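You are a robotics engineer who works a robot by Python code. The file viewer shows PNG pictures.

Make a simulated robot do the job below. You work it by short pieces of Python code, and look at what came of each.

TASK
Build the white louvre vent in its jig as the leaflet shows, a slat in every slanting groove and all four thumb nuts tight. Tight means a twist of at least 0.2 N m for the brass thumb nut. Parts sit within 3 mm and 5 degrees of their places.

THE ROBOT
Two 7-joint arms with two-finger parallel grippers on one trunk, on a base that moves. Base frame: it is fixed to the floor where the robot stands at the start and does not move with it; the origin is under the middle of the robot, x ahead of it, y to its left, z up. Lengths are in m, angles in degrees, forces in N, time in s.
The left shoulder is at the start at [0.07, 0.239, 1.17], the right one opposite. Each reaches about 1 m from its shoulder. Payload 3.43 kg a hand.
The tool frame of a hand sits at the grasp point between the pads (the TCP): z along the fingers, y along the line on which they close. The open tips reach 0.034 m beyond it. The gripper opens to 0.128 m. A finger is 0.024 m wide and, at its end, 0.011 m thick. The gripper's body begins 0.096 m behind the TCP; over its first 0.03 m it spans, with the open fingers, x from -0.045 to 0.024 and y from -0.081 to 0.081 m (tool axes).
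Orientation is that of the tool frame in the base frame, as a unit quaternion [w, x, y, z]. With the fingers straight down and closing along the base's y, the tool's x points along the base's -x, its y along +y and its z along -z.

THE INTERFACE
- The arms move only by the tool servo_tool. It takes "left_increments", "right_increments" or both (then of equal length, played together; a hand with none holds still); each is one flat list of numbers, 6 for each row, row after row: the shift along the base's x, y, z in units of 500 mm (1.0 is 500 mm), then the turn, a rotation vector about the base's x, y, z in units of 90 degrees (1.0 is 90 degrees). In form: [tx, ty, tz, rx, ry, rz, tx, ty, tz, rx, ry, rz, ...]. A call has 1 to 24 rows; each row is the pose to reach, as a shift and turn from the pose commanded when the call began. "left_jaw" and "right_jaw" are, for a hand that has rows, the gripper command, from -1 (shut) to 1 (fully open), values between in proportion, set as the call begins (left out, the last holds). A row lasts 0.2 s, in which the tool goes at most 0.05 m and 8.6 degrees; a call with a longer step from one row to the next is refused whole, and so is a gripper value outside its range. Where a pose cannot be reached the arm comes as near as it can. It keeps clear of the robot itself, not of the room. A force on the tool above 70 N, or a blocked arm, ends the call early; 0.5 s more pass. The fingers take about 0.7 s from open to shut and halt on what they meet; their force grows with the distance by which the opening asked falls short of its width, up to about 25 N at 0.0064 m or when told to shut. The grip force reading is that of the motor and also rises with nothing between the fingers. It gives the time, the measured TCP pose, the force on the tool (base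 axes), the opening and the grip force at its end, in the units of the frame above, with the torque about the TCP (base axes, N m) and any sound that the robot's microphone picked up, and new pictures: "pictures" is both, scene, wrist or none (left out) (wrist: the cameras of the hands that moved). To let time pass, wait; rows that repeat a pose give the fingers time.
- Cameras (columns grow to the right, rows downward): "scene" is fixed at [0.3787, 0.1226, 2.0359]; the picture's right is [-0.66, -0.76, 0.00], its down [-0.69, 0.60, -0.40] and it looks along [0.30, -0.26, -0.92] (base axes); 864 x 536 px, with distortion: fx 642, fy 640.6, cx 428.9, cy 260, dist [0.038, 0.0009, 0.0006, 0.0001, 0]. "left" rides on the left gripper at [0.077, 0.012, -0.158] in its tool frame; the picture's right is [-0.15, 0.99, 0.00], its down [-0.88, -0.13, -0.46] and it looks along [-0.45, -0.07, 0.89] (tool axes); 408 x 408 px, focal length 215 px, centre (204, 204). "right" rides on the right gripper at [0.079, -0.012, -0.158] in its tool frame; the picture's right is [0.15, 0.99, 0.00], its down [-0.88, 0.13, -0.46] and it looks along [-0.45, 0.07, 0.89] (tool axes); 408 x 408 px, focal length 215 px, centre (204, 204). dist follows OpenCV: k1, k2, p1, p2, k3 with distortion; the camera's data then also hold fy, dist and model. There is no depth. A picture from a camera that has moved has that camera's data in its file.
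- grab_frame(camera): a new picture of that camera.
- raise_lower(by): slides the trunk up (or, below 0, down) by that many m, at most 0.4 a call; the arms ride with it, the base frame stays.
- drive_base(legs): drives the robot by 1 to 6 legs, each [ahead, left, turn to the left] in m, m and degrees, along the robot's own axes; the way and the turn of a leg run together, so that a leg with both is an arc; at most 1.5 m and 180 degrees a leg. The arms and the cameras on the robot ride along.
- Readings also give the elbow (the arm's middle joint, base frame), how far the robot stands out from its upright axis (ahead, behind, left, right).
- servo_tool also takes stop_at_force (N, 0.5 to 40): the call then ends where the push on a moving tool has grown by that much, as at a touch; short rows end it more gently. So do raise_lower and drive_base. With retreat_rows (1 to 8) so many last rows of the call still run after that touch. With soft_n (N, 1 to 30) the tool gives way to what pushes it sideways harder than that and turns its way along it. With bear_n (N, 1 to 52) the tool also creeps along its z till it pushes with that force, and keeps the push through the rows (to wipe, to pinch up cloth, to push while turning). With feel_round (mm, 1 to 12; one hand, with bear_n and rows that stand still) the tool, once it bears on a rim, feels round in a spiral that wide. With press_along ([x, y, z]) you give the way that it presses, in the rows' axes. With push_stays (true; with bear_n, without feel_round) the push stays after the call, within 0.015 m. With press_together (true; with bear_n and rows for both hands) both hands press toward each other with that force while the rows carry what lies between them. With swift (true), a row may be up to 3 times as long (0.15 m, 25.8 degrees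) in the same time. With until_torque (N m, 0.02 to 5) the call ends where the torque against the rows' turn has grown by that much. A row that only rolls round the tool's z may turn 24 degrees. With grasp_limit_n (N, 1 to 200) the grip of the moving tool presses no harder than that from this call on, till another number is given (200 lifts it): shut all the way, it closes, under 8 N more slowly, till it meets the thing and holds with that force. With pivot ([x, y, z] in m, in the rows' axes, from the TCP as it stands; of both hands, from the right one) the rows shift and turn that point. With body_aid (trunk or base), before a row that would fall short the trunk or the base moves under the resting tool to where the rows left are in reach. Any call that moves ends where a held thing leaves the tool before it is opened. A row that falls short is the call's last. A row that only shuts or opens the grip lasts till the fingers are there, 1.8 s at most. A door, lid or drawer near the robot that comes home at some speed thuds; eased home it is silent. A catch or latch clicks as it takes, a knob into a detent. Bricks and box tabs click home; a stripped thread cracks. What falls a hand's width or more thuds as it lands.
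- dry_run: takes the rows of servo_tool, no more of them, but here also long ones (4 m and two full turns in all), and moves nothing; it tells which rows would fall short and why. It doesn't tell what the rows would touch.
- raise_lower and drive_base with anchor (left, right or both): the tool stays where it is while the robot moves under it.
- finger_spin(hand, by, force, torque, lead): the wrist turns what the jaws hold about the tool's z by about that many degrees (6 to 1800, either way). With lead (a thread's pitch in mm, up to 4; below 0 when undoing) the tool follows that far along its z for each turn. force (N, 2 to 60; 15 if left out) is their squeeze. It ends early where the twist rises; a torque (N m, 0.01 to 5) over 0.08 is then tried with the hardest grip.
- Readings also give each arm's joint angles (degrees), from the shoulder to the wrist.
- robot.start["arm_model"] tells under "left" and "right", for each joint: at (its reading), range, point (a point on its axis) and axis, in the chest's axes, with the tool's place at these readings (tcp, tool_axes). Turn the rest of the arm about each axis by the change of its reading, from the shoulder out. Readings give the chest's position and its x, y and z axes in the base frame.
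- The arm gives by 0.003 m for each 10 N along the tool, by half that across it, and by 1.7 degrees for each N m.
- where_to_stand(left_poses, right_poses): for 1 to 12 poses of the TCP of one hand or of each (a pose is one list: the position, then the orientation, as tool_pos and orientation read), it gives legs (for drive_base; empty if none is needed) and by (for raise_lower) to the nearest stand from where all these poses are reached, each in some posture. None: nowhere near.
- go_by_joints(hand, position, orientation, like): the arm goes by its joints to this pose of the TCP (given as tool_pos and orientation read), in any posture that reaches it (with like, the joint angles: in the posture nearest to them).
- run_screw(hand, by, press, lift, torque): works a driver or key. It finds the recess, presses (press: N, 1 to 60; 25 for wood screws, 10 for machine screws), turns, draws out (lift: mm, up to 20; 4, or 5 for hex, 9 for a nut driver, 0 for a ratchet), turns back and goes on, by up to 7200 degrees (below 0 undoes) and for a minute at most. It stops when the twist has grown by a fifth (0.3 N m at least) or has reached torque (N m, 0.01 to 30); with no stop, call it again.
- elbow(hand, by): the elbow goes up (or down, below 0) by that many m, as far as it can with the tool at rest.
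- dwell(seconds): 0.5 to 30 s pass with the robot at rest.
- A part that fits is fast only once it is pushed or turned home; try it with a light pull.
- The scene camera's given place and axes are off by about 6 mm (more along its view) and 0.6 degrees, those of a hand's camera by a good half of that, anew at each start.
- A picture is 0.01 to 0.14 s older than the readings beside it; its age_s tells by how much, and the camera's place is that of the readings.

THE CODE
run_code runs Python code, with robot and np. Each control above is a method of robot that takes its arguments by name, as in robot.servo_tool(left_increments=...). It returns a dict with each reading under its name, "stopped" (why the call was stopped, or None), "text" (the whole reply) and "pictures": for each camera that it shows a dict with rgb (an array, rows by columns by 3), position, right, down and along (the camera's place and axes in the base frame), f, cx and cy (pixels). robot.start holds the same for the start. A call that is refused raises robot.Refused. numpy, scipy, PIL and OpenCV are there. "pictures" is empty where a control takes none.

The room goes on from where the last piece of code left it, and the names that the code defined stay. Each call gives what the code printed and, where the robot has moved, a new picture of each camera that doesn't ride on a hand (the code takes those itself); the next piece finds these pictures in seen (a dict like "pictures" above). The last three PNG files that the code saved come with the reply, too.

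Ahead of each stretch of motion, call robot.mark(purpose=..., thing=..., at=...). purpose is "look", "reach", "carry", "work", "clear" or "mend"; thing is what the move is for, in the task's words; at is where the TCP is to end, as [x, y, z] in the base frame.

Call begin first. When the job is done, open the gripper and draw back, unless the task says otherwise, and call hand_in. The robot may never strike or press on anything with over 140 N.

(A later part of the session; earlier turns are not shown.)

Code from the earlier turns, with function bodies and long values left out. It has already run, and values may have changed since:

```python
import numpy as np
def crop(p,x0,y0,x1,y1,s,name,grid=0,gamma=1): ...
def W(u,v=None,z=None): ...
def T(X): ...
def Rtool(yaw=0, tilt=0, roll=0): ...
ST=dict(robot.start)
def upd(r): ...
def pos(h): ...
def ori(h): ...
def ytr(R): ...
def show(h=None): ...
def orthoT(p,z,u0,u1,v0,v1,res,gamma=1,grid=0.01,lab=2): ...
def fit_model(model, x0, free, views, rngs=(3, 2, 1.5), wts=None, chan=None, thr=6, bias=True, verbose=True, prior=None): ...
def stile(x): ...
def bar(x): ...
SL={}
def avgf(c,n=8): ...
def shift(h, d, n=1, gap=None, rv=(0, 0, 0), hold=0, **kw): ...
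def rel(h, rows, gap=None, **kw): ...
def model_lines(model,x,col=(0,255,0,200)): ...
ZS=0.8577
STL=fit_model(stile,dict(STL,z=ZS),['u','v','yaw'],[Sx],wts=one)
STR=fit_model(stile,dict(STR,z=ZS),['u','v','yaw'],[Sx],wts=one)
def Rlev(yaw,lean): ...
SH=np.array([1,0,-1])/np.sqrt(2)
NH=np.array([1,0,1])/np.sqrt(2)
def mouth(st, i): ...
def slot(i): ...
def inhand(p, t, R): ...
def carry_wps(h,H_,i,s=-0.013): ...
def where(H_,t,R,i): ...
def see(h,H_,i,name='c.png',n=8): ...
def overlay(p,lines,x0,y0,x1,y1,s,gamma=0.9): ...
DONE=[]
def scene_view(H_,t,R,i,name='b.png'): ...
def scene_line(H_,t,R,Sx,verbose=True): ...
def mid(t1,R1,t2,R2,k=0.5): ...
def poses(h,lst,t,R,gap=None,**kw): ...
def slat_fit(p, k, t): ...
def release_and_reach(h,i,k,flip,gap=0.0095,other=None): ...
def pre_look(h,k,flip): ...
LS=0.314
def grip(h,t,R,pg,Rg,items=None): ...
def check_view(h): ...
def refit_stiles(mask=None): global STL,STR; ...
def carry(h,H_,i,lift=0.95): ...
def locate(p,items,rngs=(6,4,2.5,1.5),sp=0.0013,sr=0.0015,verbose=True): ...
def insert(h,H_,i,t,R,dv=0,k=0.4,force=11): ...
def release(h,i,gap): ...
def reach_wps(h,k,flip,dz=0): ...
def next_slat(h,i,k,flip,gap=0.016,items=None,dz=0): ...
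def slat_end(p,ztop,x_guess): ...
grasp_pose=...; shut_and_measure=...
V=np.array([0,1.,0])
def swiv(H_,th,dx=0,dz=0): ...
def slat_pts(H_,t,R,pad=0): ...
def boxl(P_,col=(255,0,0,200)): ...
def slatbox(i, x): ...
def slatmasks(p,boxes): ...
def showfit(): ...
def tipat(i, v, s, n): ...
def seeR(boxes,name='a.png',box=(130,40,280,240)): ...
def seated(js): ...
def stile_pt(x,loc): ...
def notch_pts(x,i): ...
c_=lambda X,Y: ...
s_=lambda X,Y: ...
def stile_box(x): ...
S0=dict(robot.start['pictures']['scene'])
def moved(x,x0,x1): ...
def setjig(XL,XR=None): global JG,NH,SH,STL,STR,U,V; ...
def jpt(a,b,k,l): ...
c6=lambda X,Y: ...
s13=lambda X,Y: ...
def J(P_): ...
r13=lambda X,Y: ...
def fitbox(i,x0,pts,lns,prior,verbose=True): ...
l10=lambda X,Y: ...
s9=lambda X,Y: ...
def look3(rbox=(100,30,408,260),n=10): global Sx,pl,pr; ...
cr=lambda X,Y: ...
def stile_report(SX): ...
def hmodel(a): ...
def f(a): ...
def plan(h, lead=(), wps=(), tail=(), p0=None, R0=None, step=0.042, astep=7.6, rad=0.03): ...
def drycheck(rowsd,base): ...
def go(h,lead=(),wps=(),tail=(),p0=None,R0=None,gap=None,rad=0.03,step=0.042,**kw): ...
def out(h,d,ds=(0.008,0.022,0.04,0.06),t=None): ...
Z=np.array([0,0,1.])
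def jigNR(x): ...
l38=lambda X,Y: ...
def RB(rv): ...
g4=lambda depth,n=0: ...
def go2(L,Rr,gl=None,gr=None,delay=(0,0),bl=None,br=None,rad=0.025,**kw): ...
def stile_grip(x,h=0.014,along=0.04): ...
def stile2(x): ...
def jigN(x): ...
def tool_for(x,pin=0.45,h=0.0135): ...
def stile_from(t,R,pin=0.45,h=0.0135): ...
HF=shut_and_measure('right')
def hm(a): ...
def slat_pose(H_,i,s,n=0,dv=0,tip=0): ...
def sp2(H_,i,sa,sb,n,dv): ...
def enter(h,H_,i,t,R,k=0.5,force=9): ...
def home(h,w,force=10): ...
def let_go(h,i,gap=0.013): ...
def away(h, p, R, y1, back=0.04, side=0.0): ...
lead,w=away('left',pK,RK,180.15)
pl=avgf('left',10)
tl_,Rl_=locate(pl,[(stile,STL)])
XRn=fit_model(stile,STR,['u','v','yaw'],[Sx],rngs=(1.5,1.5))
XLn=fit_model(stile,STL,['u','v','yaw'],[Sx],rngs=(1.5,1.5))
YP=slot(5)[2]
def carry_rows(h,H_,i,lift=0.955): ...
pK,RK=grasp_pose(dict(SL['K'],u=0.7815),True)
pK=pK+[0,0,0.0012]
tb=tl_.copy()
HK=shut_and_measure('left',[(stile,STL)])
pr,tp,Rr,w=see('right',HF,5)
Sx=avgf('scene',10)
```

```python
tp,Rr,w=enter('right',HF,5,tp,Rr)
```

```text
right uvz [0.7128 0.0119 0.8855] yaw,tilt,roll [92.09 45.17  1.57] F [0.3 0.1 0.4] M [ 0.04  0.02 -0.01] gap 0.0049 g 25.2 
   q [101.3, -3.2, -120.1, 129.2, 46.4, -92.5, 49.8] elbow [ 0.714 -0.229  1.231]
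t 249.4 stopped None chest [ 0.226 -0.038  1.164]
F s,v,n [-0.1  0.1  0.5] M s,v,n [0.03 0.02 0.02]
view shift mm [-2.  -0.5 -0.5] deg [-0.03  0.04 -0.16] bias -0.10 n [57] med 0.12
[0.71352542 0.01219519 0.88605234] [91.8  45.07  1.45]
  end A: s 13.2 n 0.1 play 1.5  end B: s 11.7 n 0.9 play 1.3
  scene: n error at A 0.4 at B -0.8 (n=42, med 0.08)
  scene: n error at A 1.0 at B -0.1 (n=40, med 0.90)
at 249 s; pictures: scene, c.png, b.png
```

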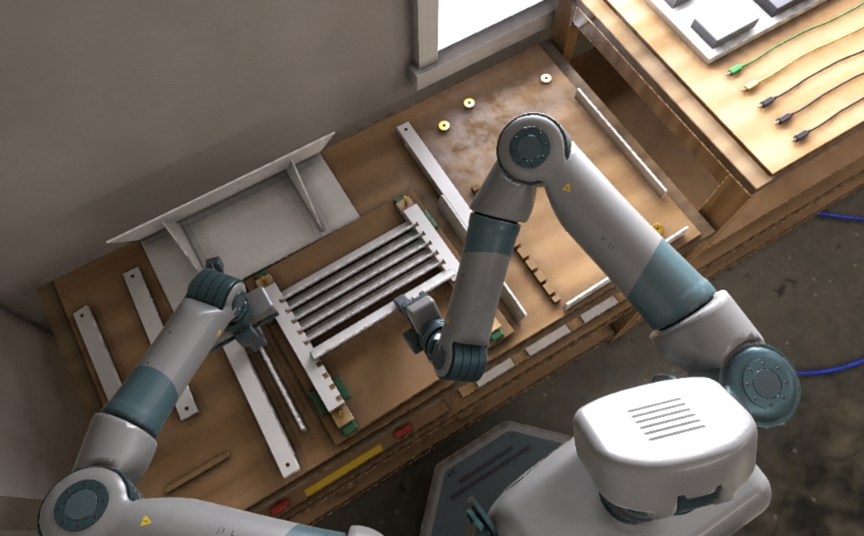

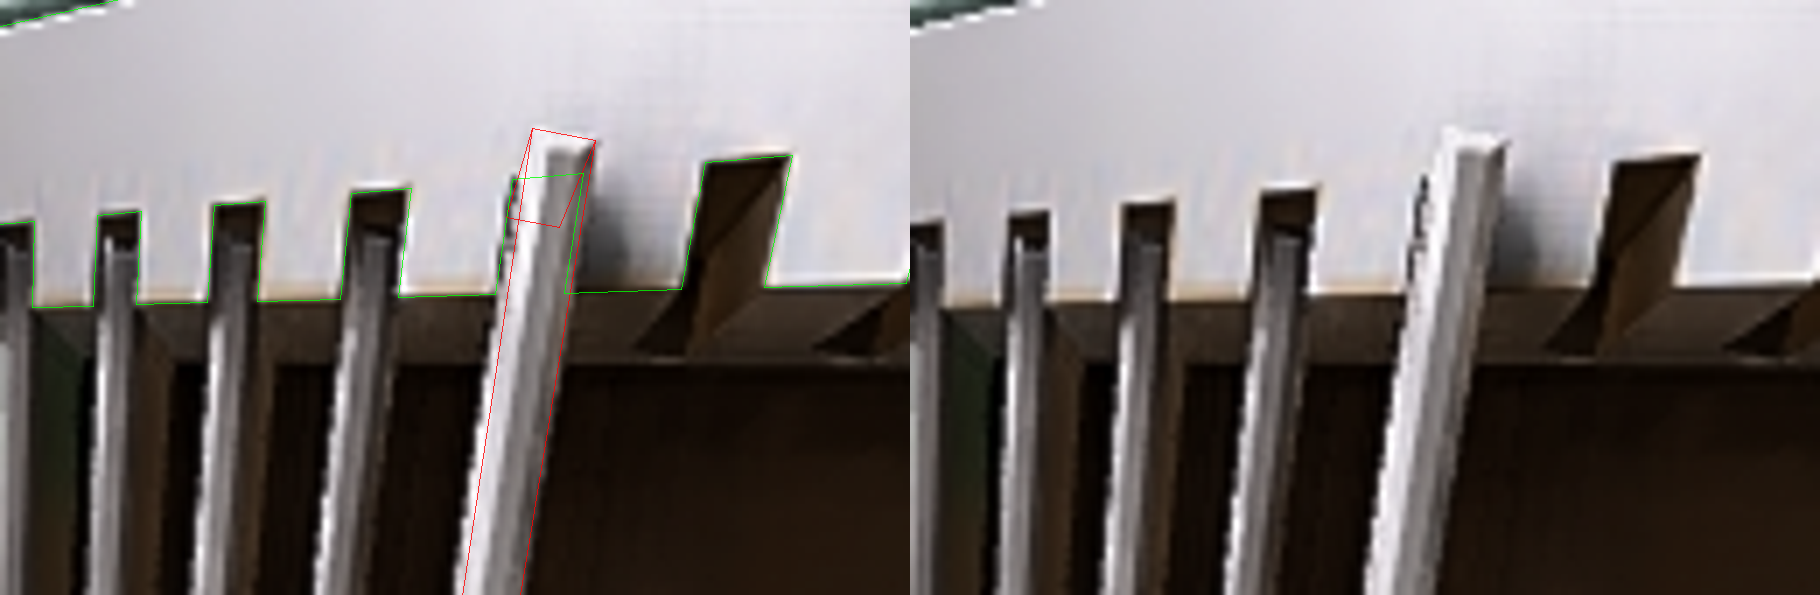

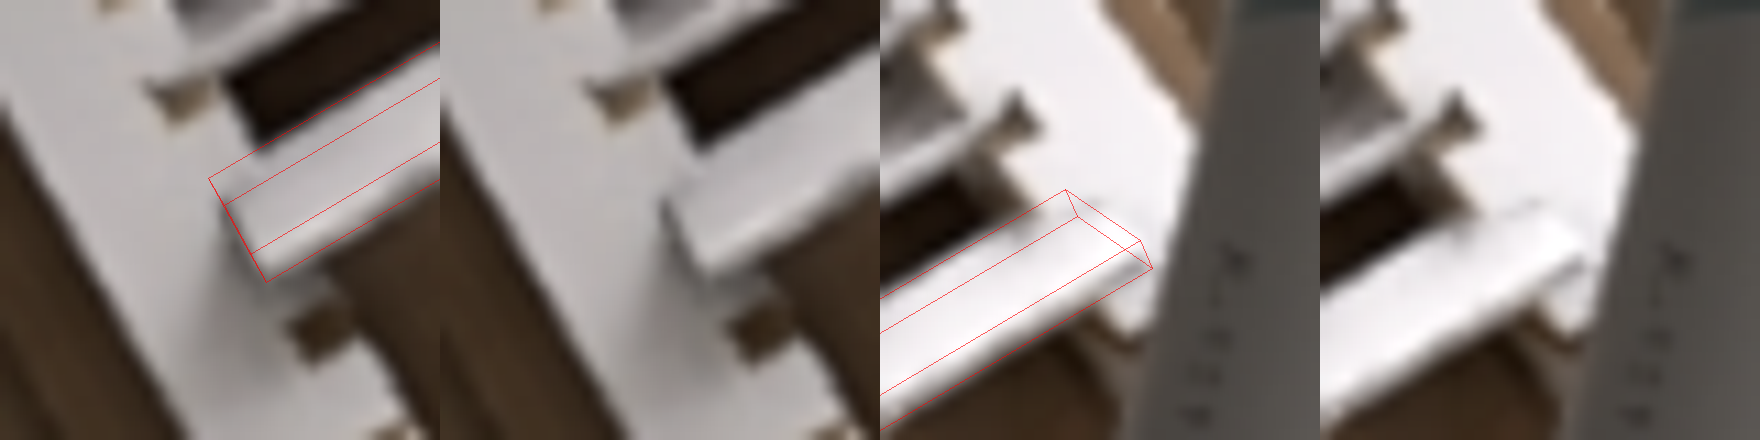

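```python
s=home('right',w)
pE=HF['pic']; overlay(pE,[],250,60,408,280,5,0.9).save('a.png'); crop(S0,425,185,540,330,8,'b.png',10)
```

```text
>> ["stopped in row 8 (right hand): the force on the tool changed by as much as was asked; the commanded pose now lies on the row's line, as far along as the tool got"]
right uvz [0.7316 0.0146 0.8699] yaw,tilt,roll [91.76 45.27  1.18] F [-2.   0.4  0.4] M [0.06 0.02 0.03] gap 0.0049 g 25.4 
   q [100.0, -2.7, -122.1, 126.0, 44.2, -90.1, 48.1] elbow [ 0.718 -0.232  1.221]
t 251.8 stopped stopped in row 8 (right hand): the force on the tool changed by as much as was asked; the commanded pose now lies on the row's line, as far along as the tool got chest [ 0.226 -0.038  1.164]
depth mm 36.8 F s,v,n [-1.7  0.4 -1.1] M s,v,n [0.02 0.02 0.06]
at 252 s; pictures: scene, c.png, a.png, b.png
```

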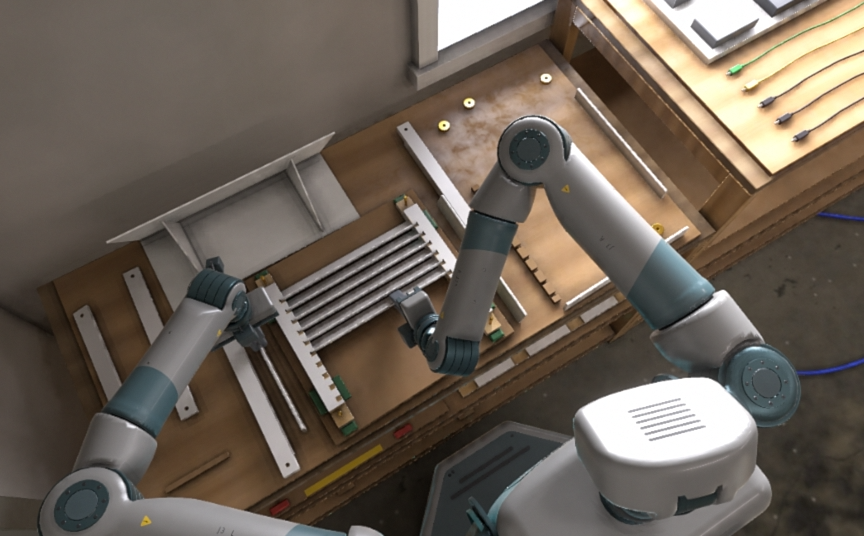

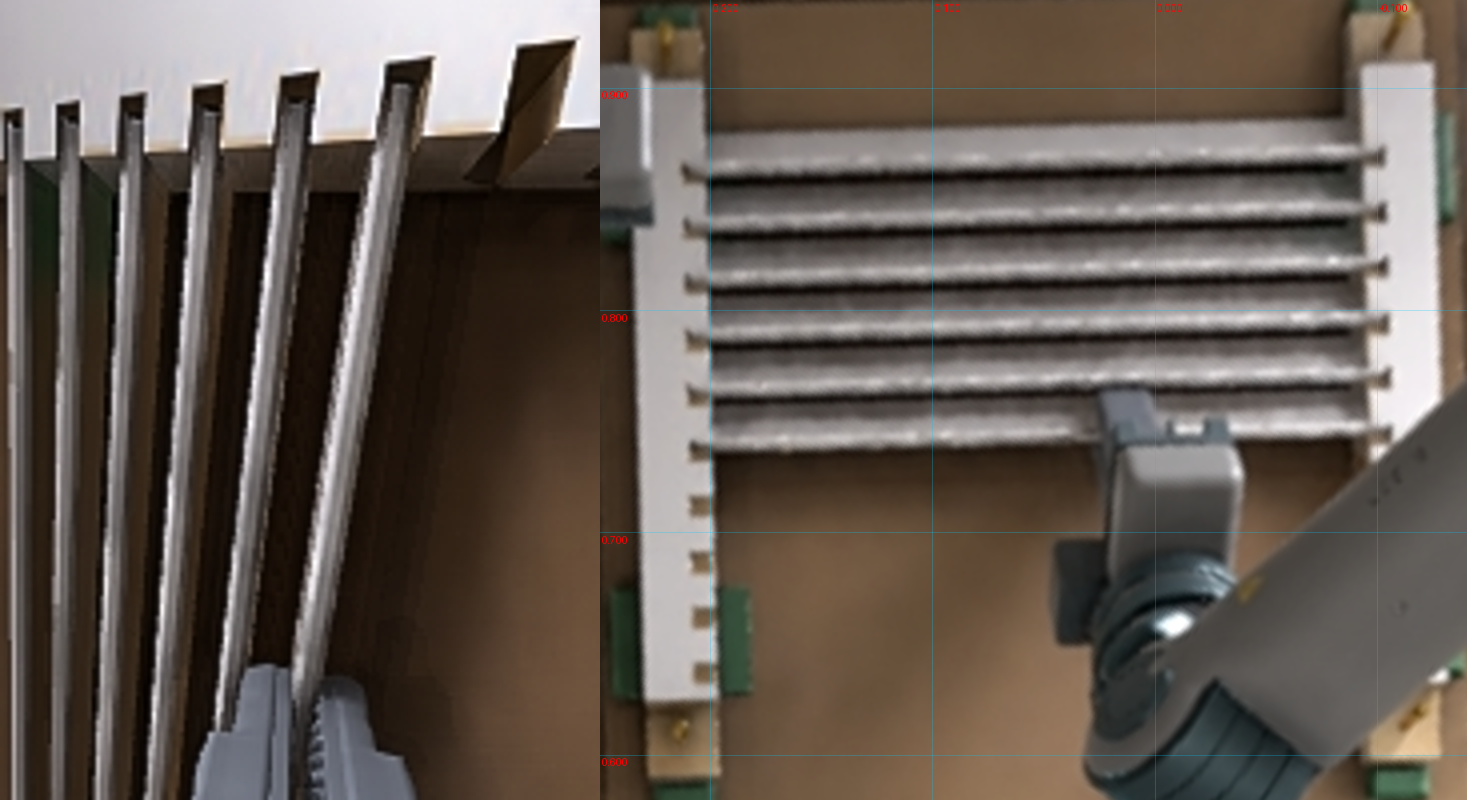

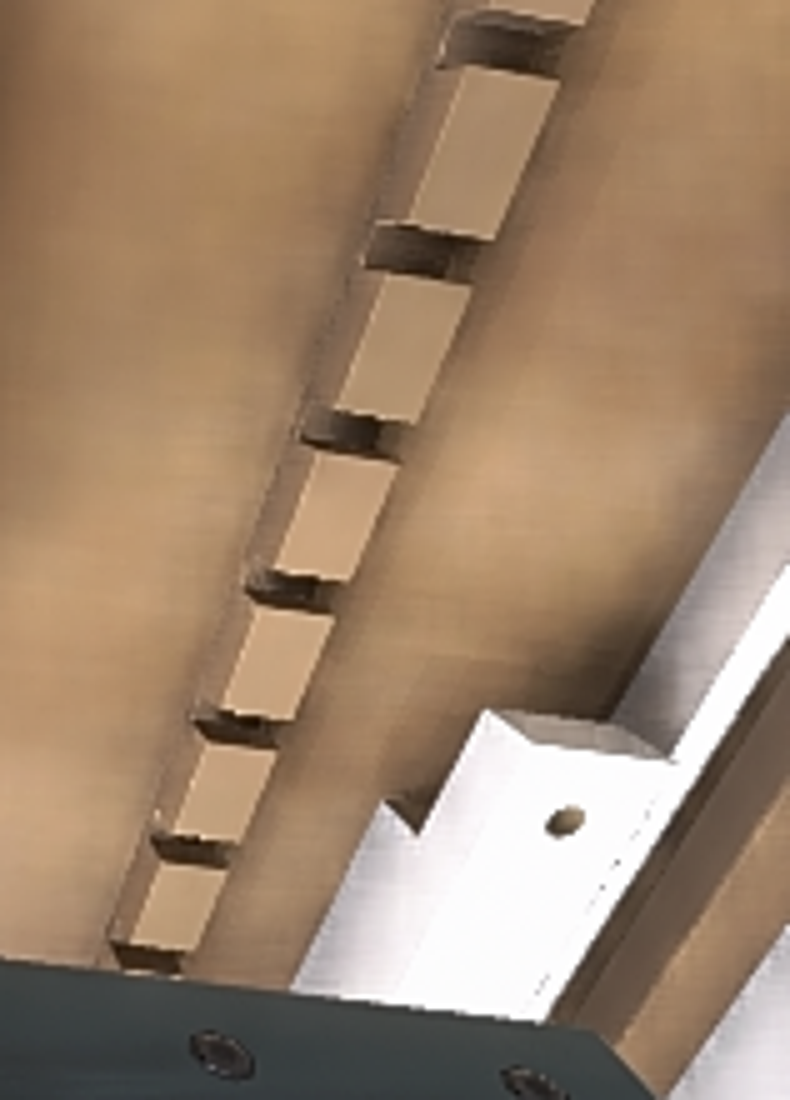

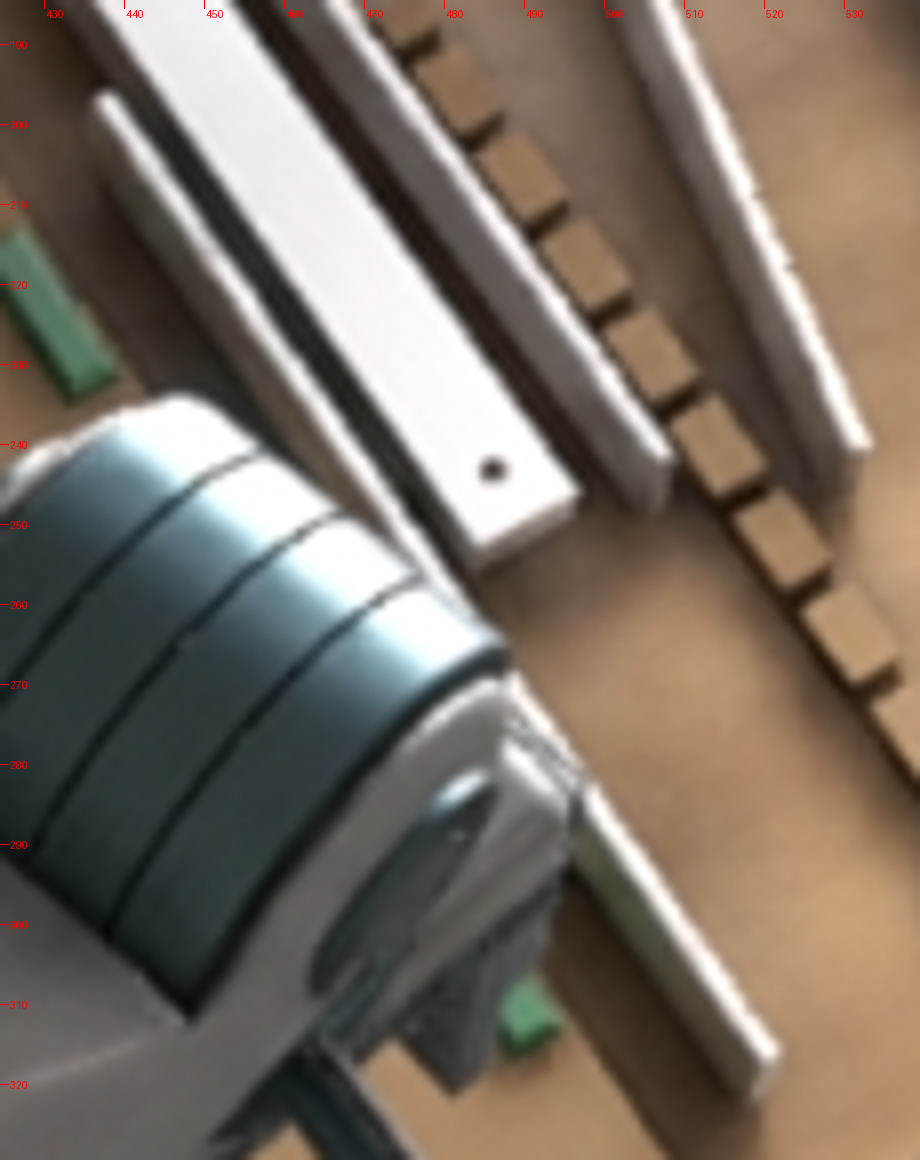

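```python
LE=16.7;RE=Rtool(-0.15,0,LE);zE=T(RE[:,2]);topE=np.array([0.714,-0.1853,0.8417]);pE=topE+zE*(0.0135-0.034);print(pE,zE)
let_go('right',5)
lead,w=away('right',pE,RE,0)
w=w[:-2]+[(pE-zE*0.08,RE),(pE-zE*0.05,RE)]
robot.mark(purpose='reach',thing='slat 8',at=list(W(pE)))
go('right',lead,w,[(pE-zE*0.036,RE),(pE-zE*0.028,RE)],rad=0.02);show('right')
pr=avgf('right',10);Sx=avgf('scene',10);tr_,Rr_=locate(pr,[(stile,STR)]);print(T(tr_),ytr(Rr_))
SL['E']=dict(SL['E'],v=-0.1853,z=0.8417,roll=LE,w=0.006,L=0.314)
x=fit_model(bar,SL['E'],['u','v','yaw'],[pr],rngs=(3,2,1.5))
overlay(pr,model_lines(stile,STR)+model_lines(bar,SL['E']),60,0,408,280,4,1.1).save('a.png');orthoT(Sx,ZS,0.58,0.96,-0.14,0.25,0.0004,0.9,0.1,1).save('b.png')
```

```text
[ 0.714      -0.19119089  0.86133536] [-0.          0.28736052 -0.95782249]
after opening F s,v,n [-0.1 -0.4  0.8] gap 0.0129
right uvz [ 0.7144 -0.2013  0.8863] yaw,tilt,roll [-0.17 -0.11 16.49] F [0.1 0.  0.7] M [-0.01 -0.01  0.  ] gap 0.013 g 0.0 
   q [90.3, 49.5, -100.1, 124.4, 88.9, -65.8, 74.3] elbow [ 0.594 -0.581  1.166]
t 257.8 stopped None chest [ 0.226 -0.039  1.17 ]
view shift mm [-0.4 -1.1  0.3] deg [-0.03  0.01 -0.01] bias 0.10 n [55] med 0.12
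[ 0.71382563 -0.20240436  0.88629552] [-0.19 -0.02 16.55]
{'u': 0.7528, 'v': -0.187, 'yaw': -0.25} bias [0.21] n [57] med 0.18
at 258 s; pictures: scene, a.png, b.png
```

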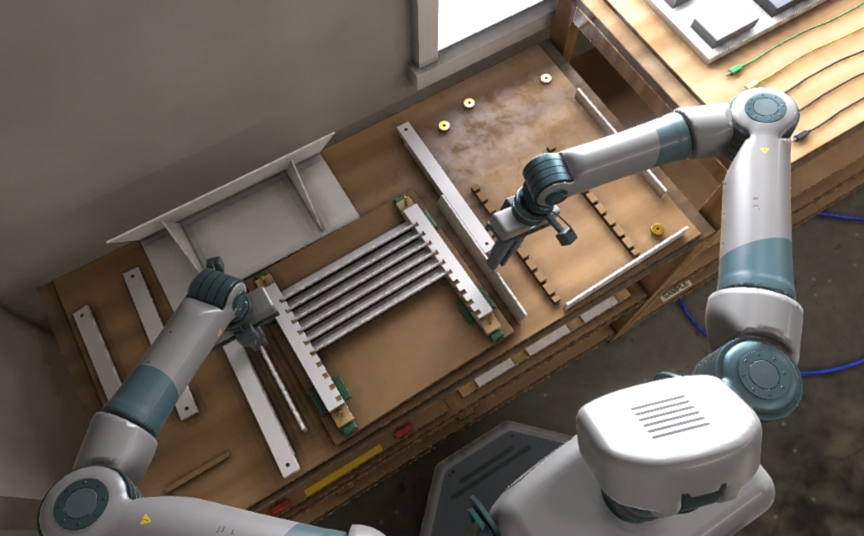

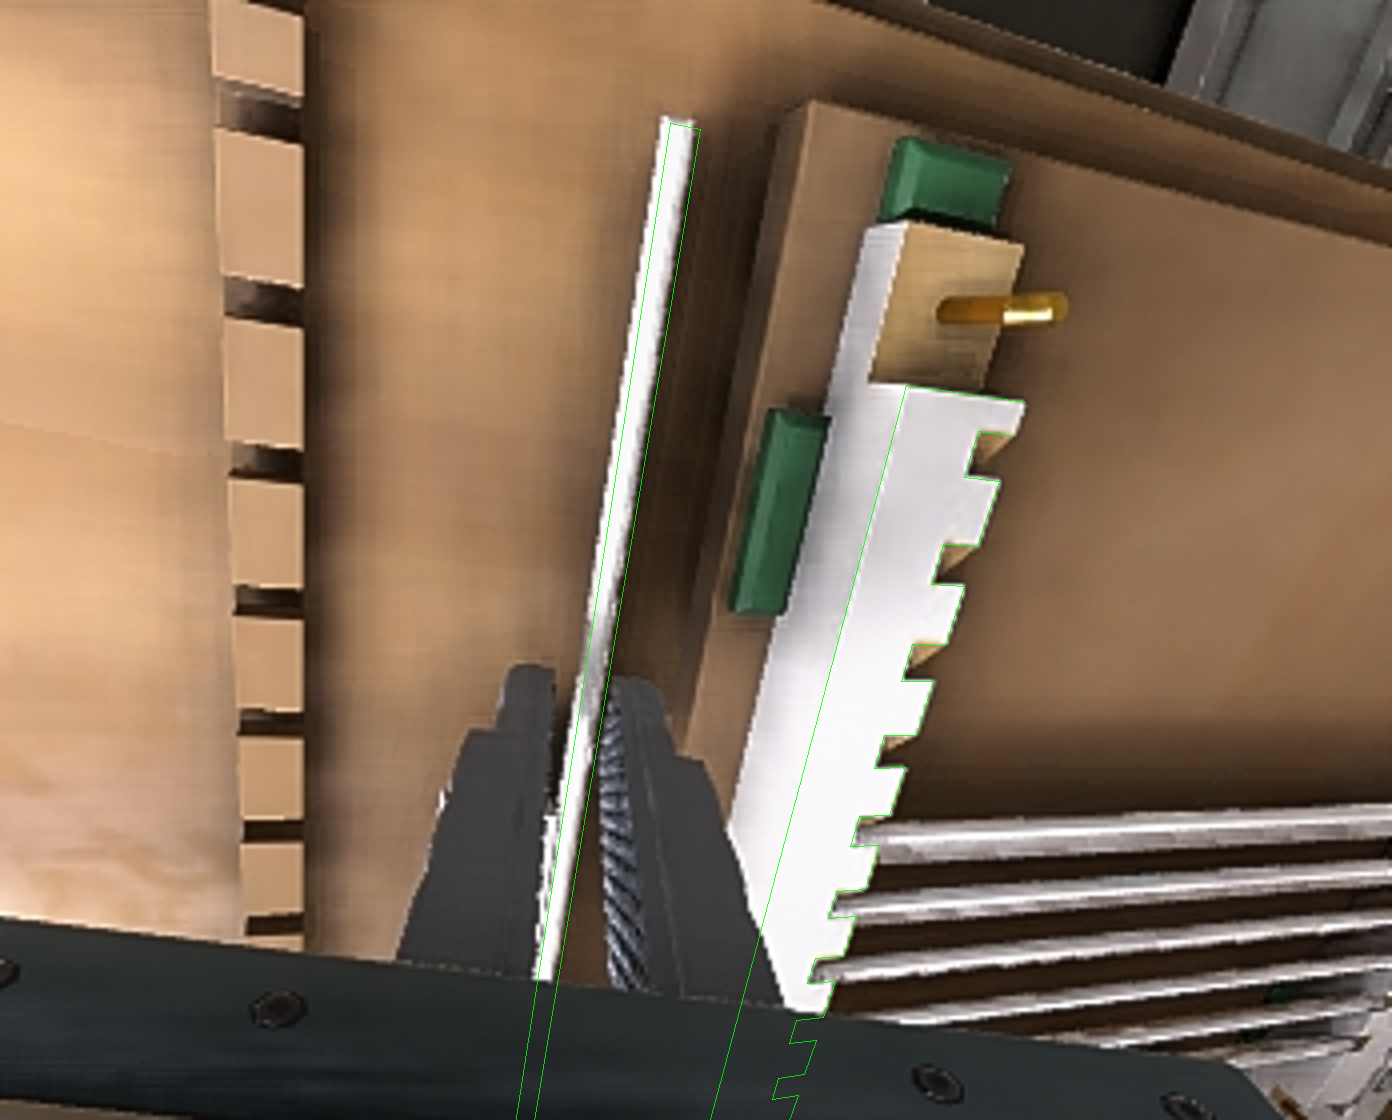

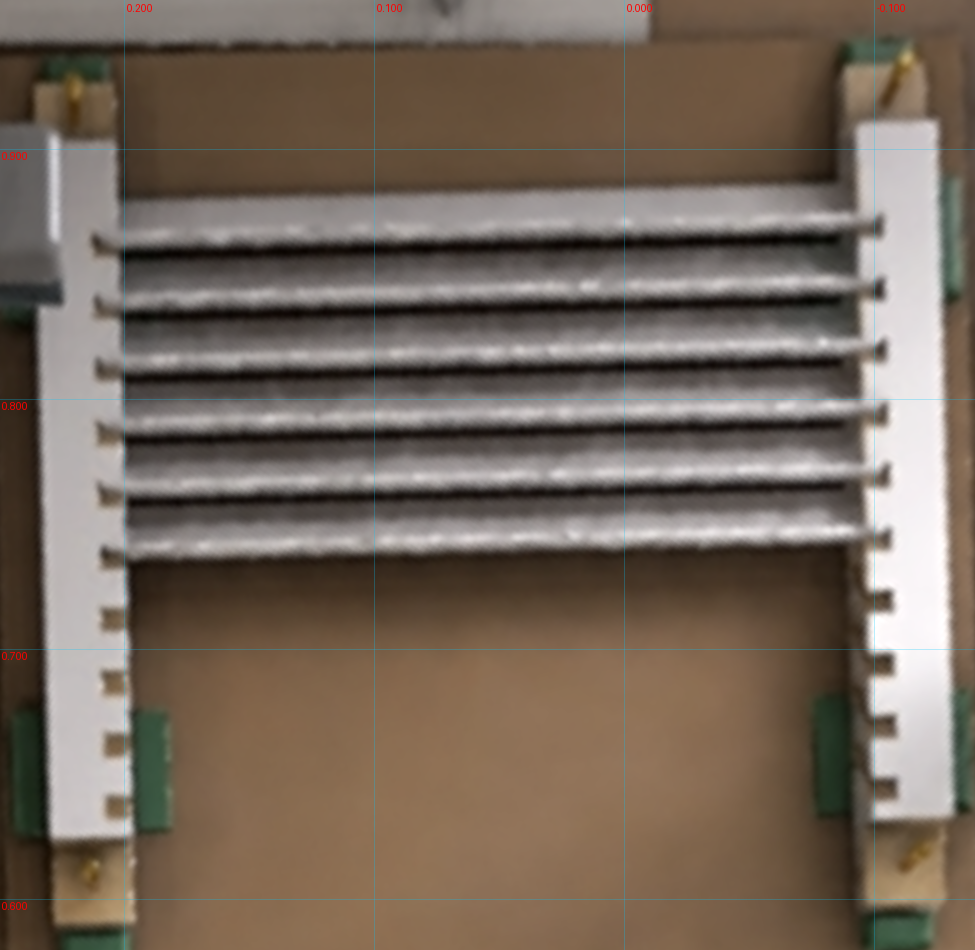

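```python
topE=np.array([0.7138,-0.1868,0.8415]);LE=18;RE=Rtool(-0.2,0,LE);zE=T(RE[:,2]);pE=topE+zE*(0.0135-0.034)
Lw=carry_rows('left',HK,6)
rows=plan('left',*Lw,rad=0.015)
try: drycheck({'left':rows},{'left':(pos('left'),ori('left'))});print('ok')
except Exception as e: print(e)
print(robot.start['arm_model']['left'][3] if isinstance(robot.start['arm_model']['left'],list) else robot.start['arm_model']['left'])
```

```text
ok
{'at': [104.71, 5.6, -76.46, 84.43, -76.48, 105.83, -97.55], 'range': [[-66.0, 170.0], [-23.0, 147.0], [-147.0, 147.0], [2.0, 144.0], [-164.0, 164.0], [-115.0, 115.0], [-172.0, 172.0]], 'point': [[0.066, 0.1655, 0.0003], [0.066, 0.2417, 0.0001], [0.1897, 0.2543, 0.033], [0.4791, 0.2521, 0.118], [0.5236, 0.1557, 0.1552], [0.5521, -0.0624, 0.2184], [0.5525, -0.0626, 0.1634]], 'axis': [[0.0, -1.0, 0.0019], [-0.2572, 0.0019, 0.9663], [-0.9617, -0.098, -0.2558], [0.2721, -0.2348, -0.9332], [-0.1245, 0.953, -0.2761], [0.9913, 0.1311, 0.0056], [-0.006, 0.0028, 1.0]], 'slides': [False, False, False, False, False, False, False], 'tcp': [0.5536, -0.0631, -0.0176], 'tool_axes': [[-1.0, 0.0003, -0.006], [0.0003, 1.0, -0.0028], [0.006, -0.0028, -1.0]]}
at 258 s; pictures: scene
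```

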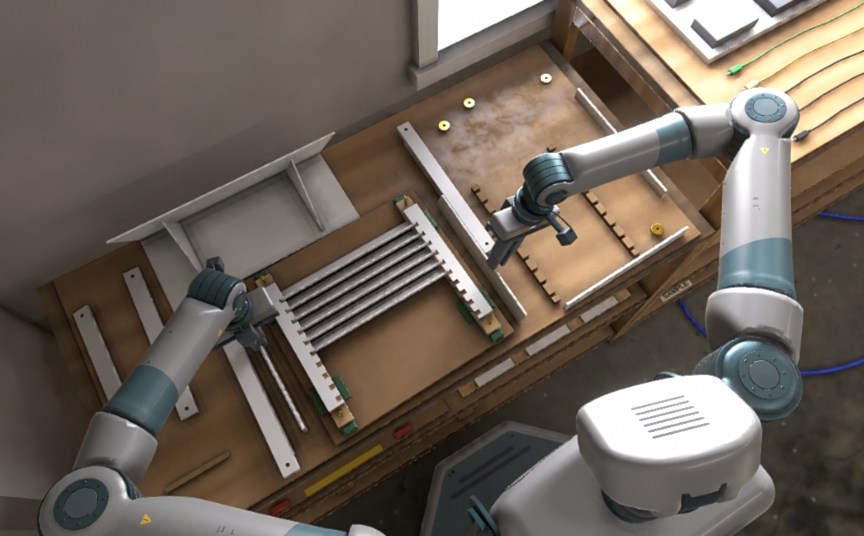

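```python
tb=tr_.copy()
poses('right',[(pE-zE*d,RE) for d in(0.02,0.011,0.004,0)],tb,Rr_,stop_at_force=5);show('right')
shift('right',(0,0,0),gap=0);show('right')
pr=avgf('right',10);tr_,Rr_=locate(pr,[(stile,STR)]);print(T(tr_),ytr(Rr_))
def inhand_line(p,t,R,top,dirn):
    a=(W(top)-t)@R;d=W(np.array(dirn,float))@R;zt=lambda x:a[2]+(x-a[0])*d[2]/d[0]
    xa,_,_=slat_end(p,zt(0.118),0.118);H_=dict(xa=xa,ztop=zt(xa),A=np.array([xa,0,zt(xa)+0.0328]),B=np.array([xa-LS,0,zt(xa-LS)+0.0328]),pic=p);print(H_['A'],H_['B']);return H_
HE=inhand_line(pr,(tr_+pos('right'))/2,Rr_,topE,(1,-0.003,0))
overlay(pr,boxl(slat_pts(HE,tr_,Rr_))+model_lines(stile,STR),100,0,350,250,4.5,1.1).save('a.png')
```

```text
right uvz [ 0.7123 -0.1919  0.8622] yaw,tilt,roll [-0.18 -0.09 17.65] F [-0.7 -0.7 -0.1] M [ 0.02  0.   -0.01] gap 0.013 g 0.1 
   q [87.4, 48.5, -100.6, 123.8, 85.9, -63.4, 75.0] elbow [ 0.596 -0.576  1.152]
t 259.4 stopped None chest [ 0.226 -0.039  1.17 ]
right uvz [ 0.7138 -0.1919  0.8625] yaw,tilt,roll [-0.06 -0.02 18.01] F [-0.2 -0.   0.2] M [-0.05 -0.05 -0.01] gap 0.005 g 24.9 
   q [87.3, 48.8, -100.6, 123.8, 85.9, -63.2, 74.7] elbow [ 0.599 -0.578  1.149]
t 260.1 stopped None chest [ 0.225 -0.039  1.17 ]
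view shift mm [ 0.5 -0.9 -0.6] deg [-0.04  0.05 -0.03] bias 0.03 n [58] med 0.15
[ 0.71300416 -0.19300728  0.86216505] [-0.11  0.12 17.89]
  end step 107 of level 252 -> 101
[0.11774281 0.         0.05421944] [-0.19625719  0.          0.05458817]
at 260 s; pictures: scene, a.png
```

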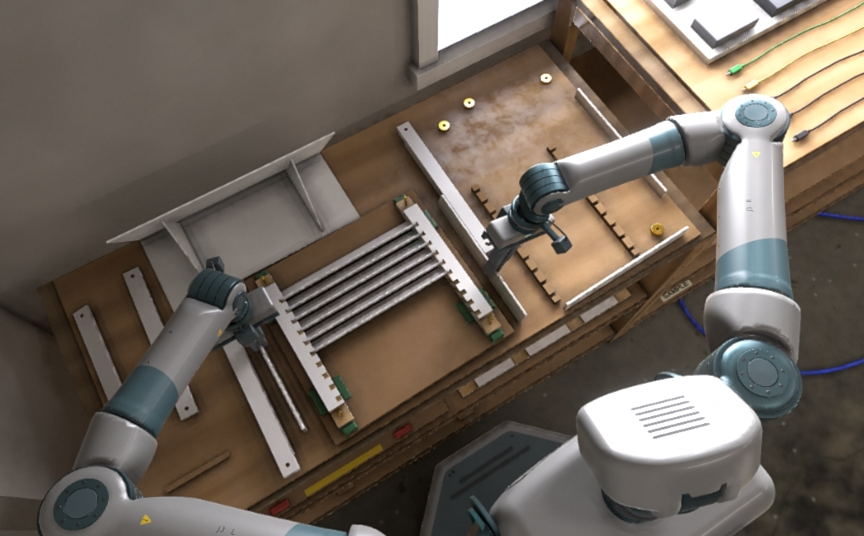

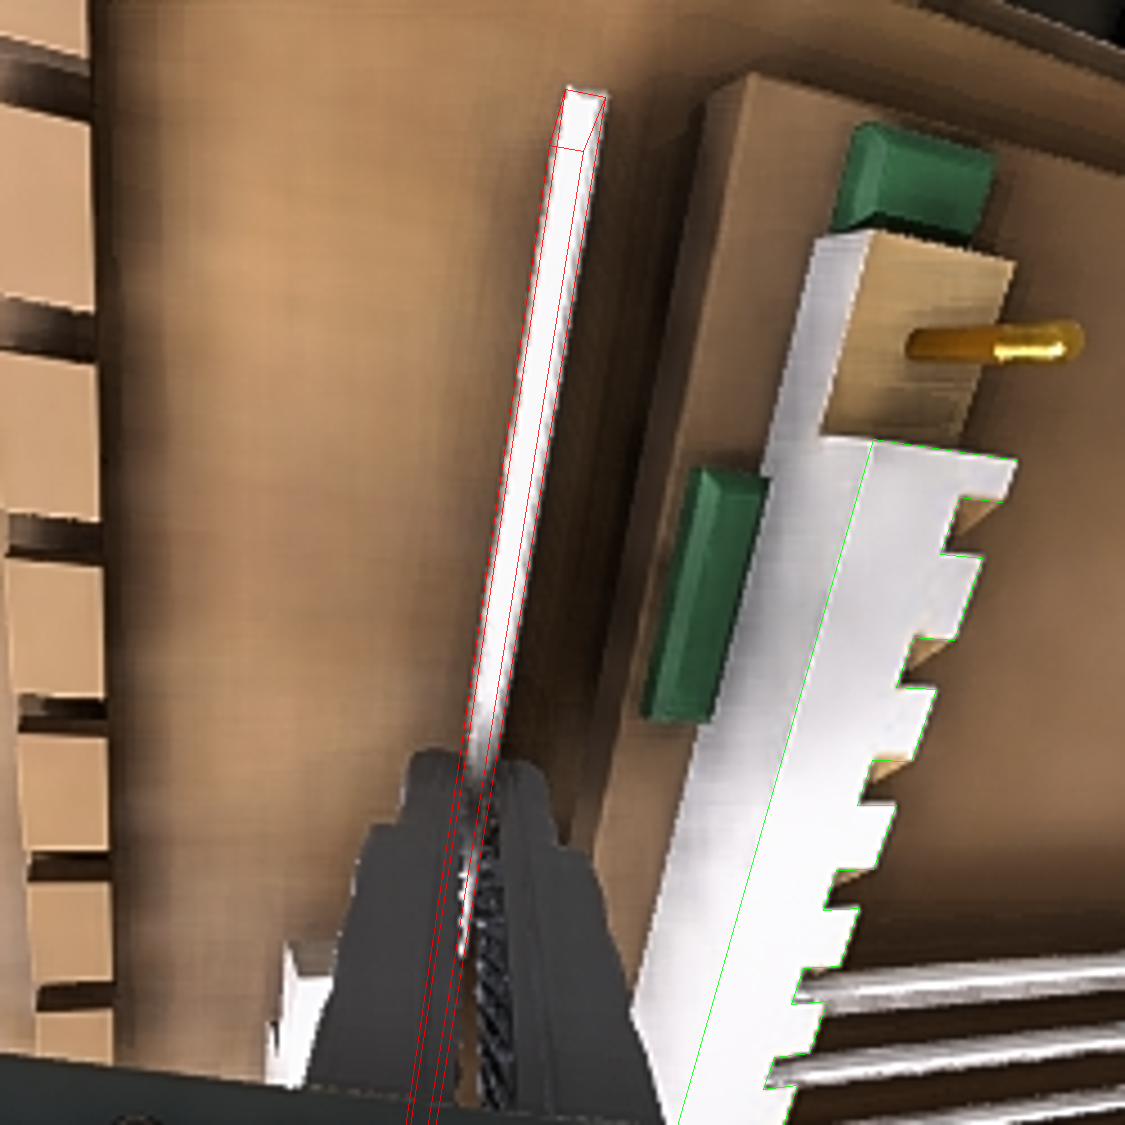

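```python
robot.mark(purpose='carry',thing='slat 7 to its grooves',at=list(W(slat_pose(HK,6,0.039)[0])))
upd(robot.raise_lower(by=0.06));show()
lead,w,tail=carry_rows('left',HK,6)
go('left',[],w,tail,rad=0.015);show('left')
pl,tp,Rr,w=see('left',HK,6);Sx=avgf('scene',10);scene_line(HK,tp,Rr,Sx);scene_view(HK,tp,Rr,6);
```

```text
left uvz [0.818  0.2851 0.9223] yaw,tilt,roll [-179.7     0.22    0.13] F [ 0.1 -1.  -0.1] M [ 0.02  0.   -0.03] gap 0.0047 g 25.0 
   q [94.8, 51.3, -107.8, 102.6, -90.6, 75.3, 51.2] elbow [0.584 0.517 1.243]
right uvz [ 0.713  -0.1912  0.9212] yaw,tilt,roll [-0.19 -0.1  17.89] F [-0.2  0.4 -0.3] M [-0.01  0.03  0.01] gap 0.005 g 24.8 
   q [87.5, 48.6, -101.1, 123.8, 85.9, -62.9, 74.8] elbow [ 0.601 -0.578  1.211]
t 261.4 stopped None chest [ 0.226 -0.038  1.229]
left uvz [0.6835 0.0127 0.9041] yaw,tilt,roll [93.39 44.75  3.21] F [ 0.1  0.  -0.9] M [-0.   -0.05  0.  ] gap 0.0047 g 25.2 
   q [91.9, 6.9, -126.5, 140.1, -145.0, 102.9, 53.4] elbow [0.72  0.226 1.223]
t 266.4 stopped None chest [ 0.225 -0.04   1.228]
view shift mm [ 0.1 -2.3 -1.7] deg [-0.04  0.21  0.04] bias 0.03 n [77] med 0.09
[0.68130812 0.01210349 0.90225531] [93.5  44.54  3.35]
  end A: s -1.3 n 6.7 play 2.7  end B: s -9.1 n 5.6 play 0.3
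  scene: n error at A 0.7 at B 0.0 (n=23, med 0.07)
  scene: n error at A 2.6 at B 3.3 (n=22, med 0.45)
at 266 s; pictures: scene, c.png, b.png
```

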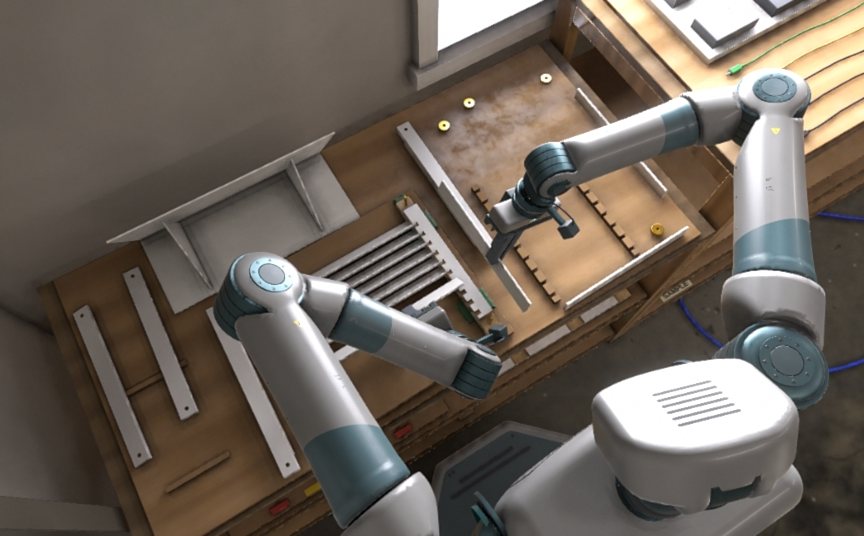

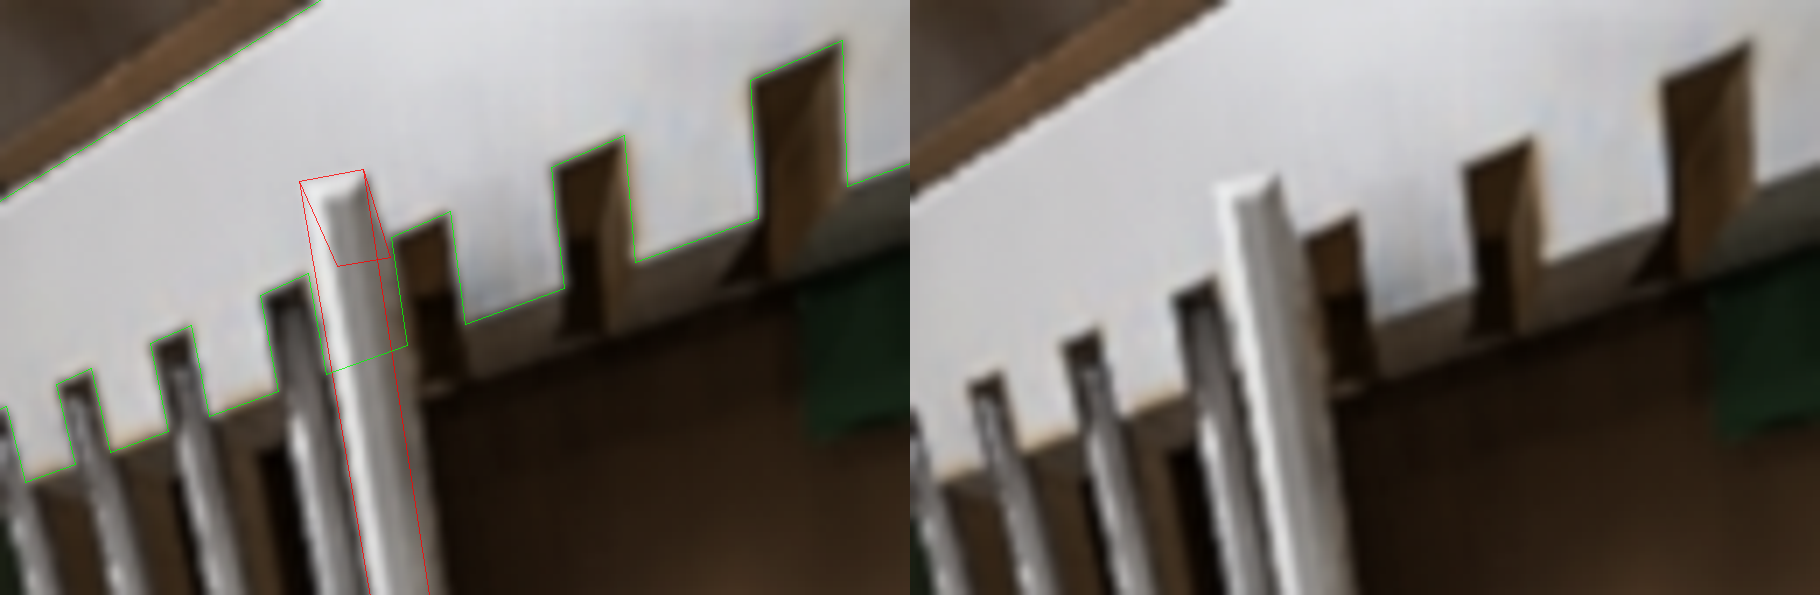

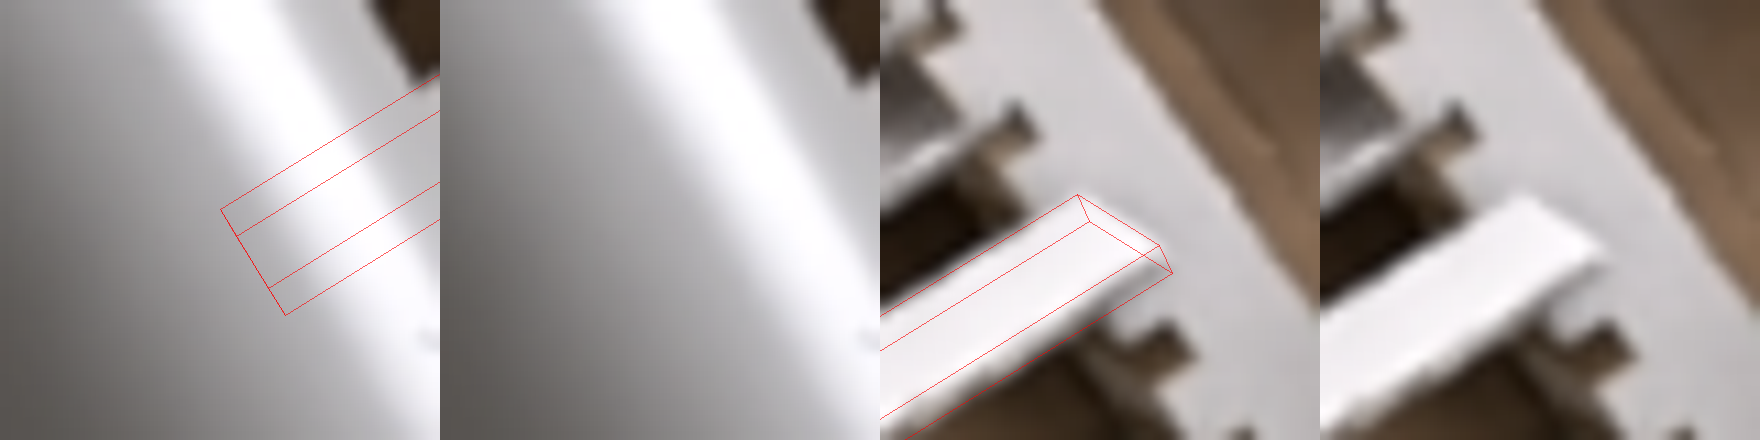

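```python
tp,Rr,w=enter('left',HK,6,tp,Rr)
```

```text
left uvz [0.6886 0.0136 0.8876] yaw,tilt,roll [91.83 45.42  1.58] F [1.8 0.3 1.8] M [-0.07 -0.07  0.01] gap 0.0047 g 25.1 
   q [90.8, 7.1, -129.2, 138.6, -149.1, 101.2, 53.1] elbow [0.719 0.23  1.211]
t 269.1 stopped None chest [ 0.225 -0.04   1.228]
F s,v,n [-0.   0.3  2.5] M s,v,n [-0.06 -0.07 -0.04]
view shift mm [-0.9 -1.6 -1.2] deg [-0.03  0.16  0.01] bias 0.04 n [71] med 0.10
[0.68727789 0.01244699 0.88628979] [92.02 45.25  1.69]
  end A: s 11.7 n -0.4 play 1.8  end B: s 10.5 n 0.2 play 0.9
  scene: n error at A 2.3 at B -2.2 (n=21, med 0.09)
  scene: n error at A 1.6 at B 1.1 (n=23, med 0.63)
at 269 s; pictures: scene, c.png, b.png
```

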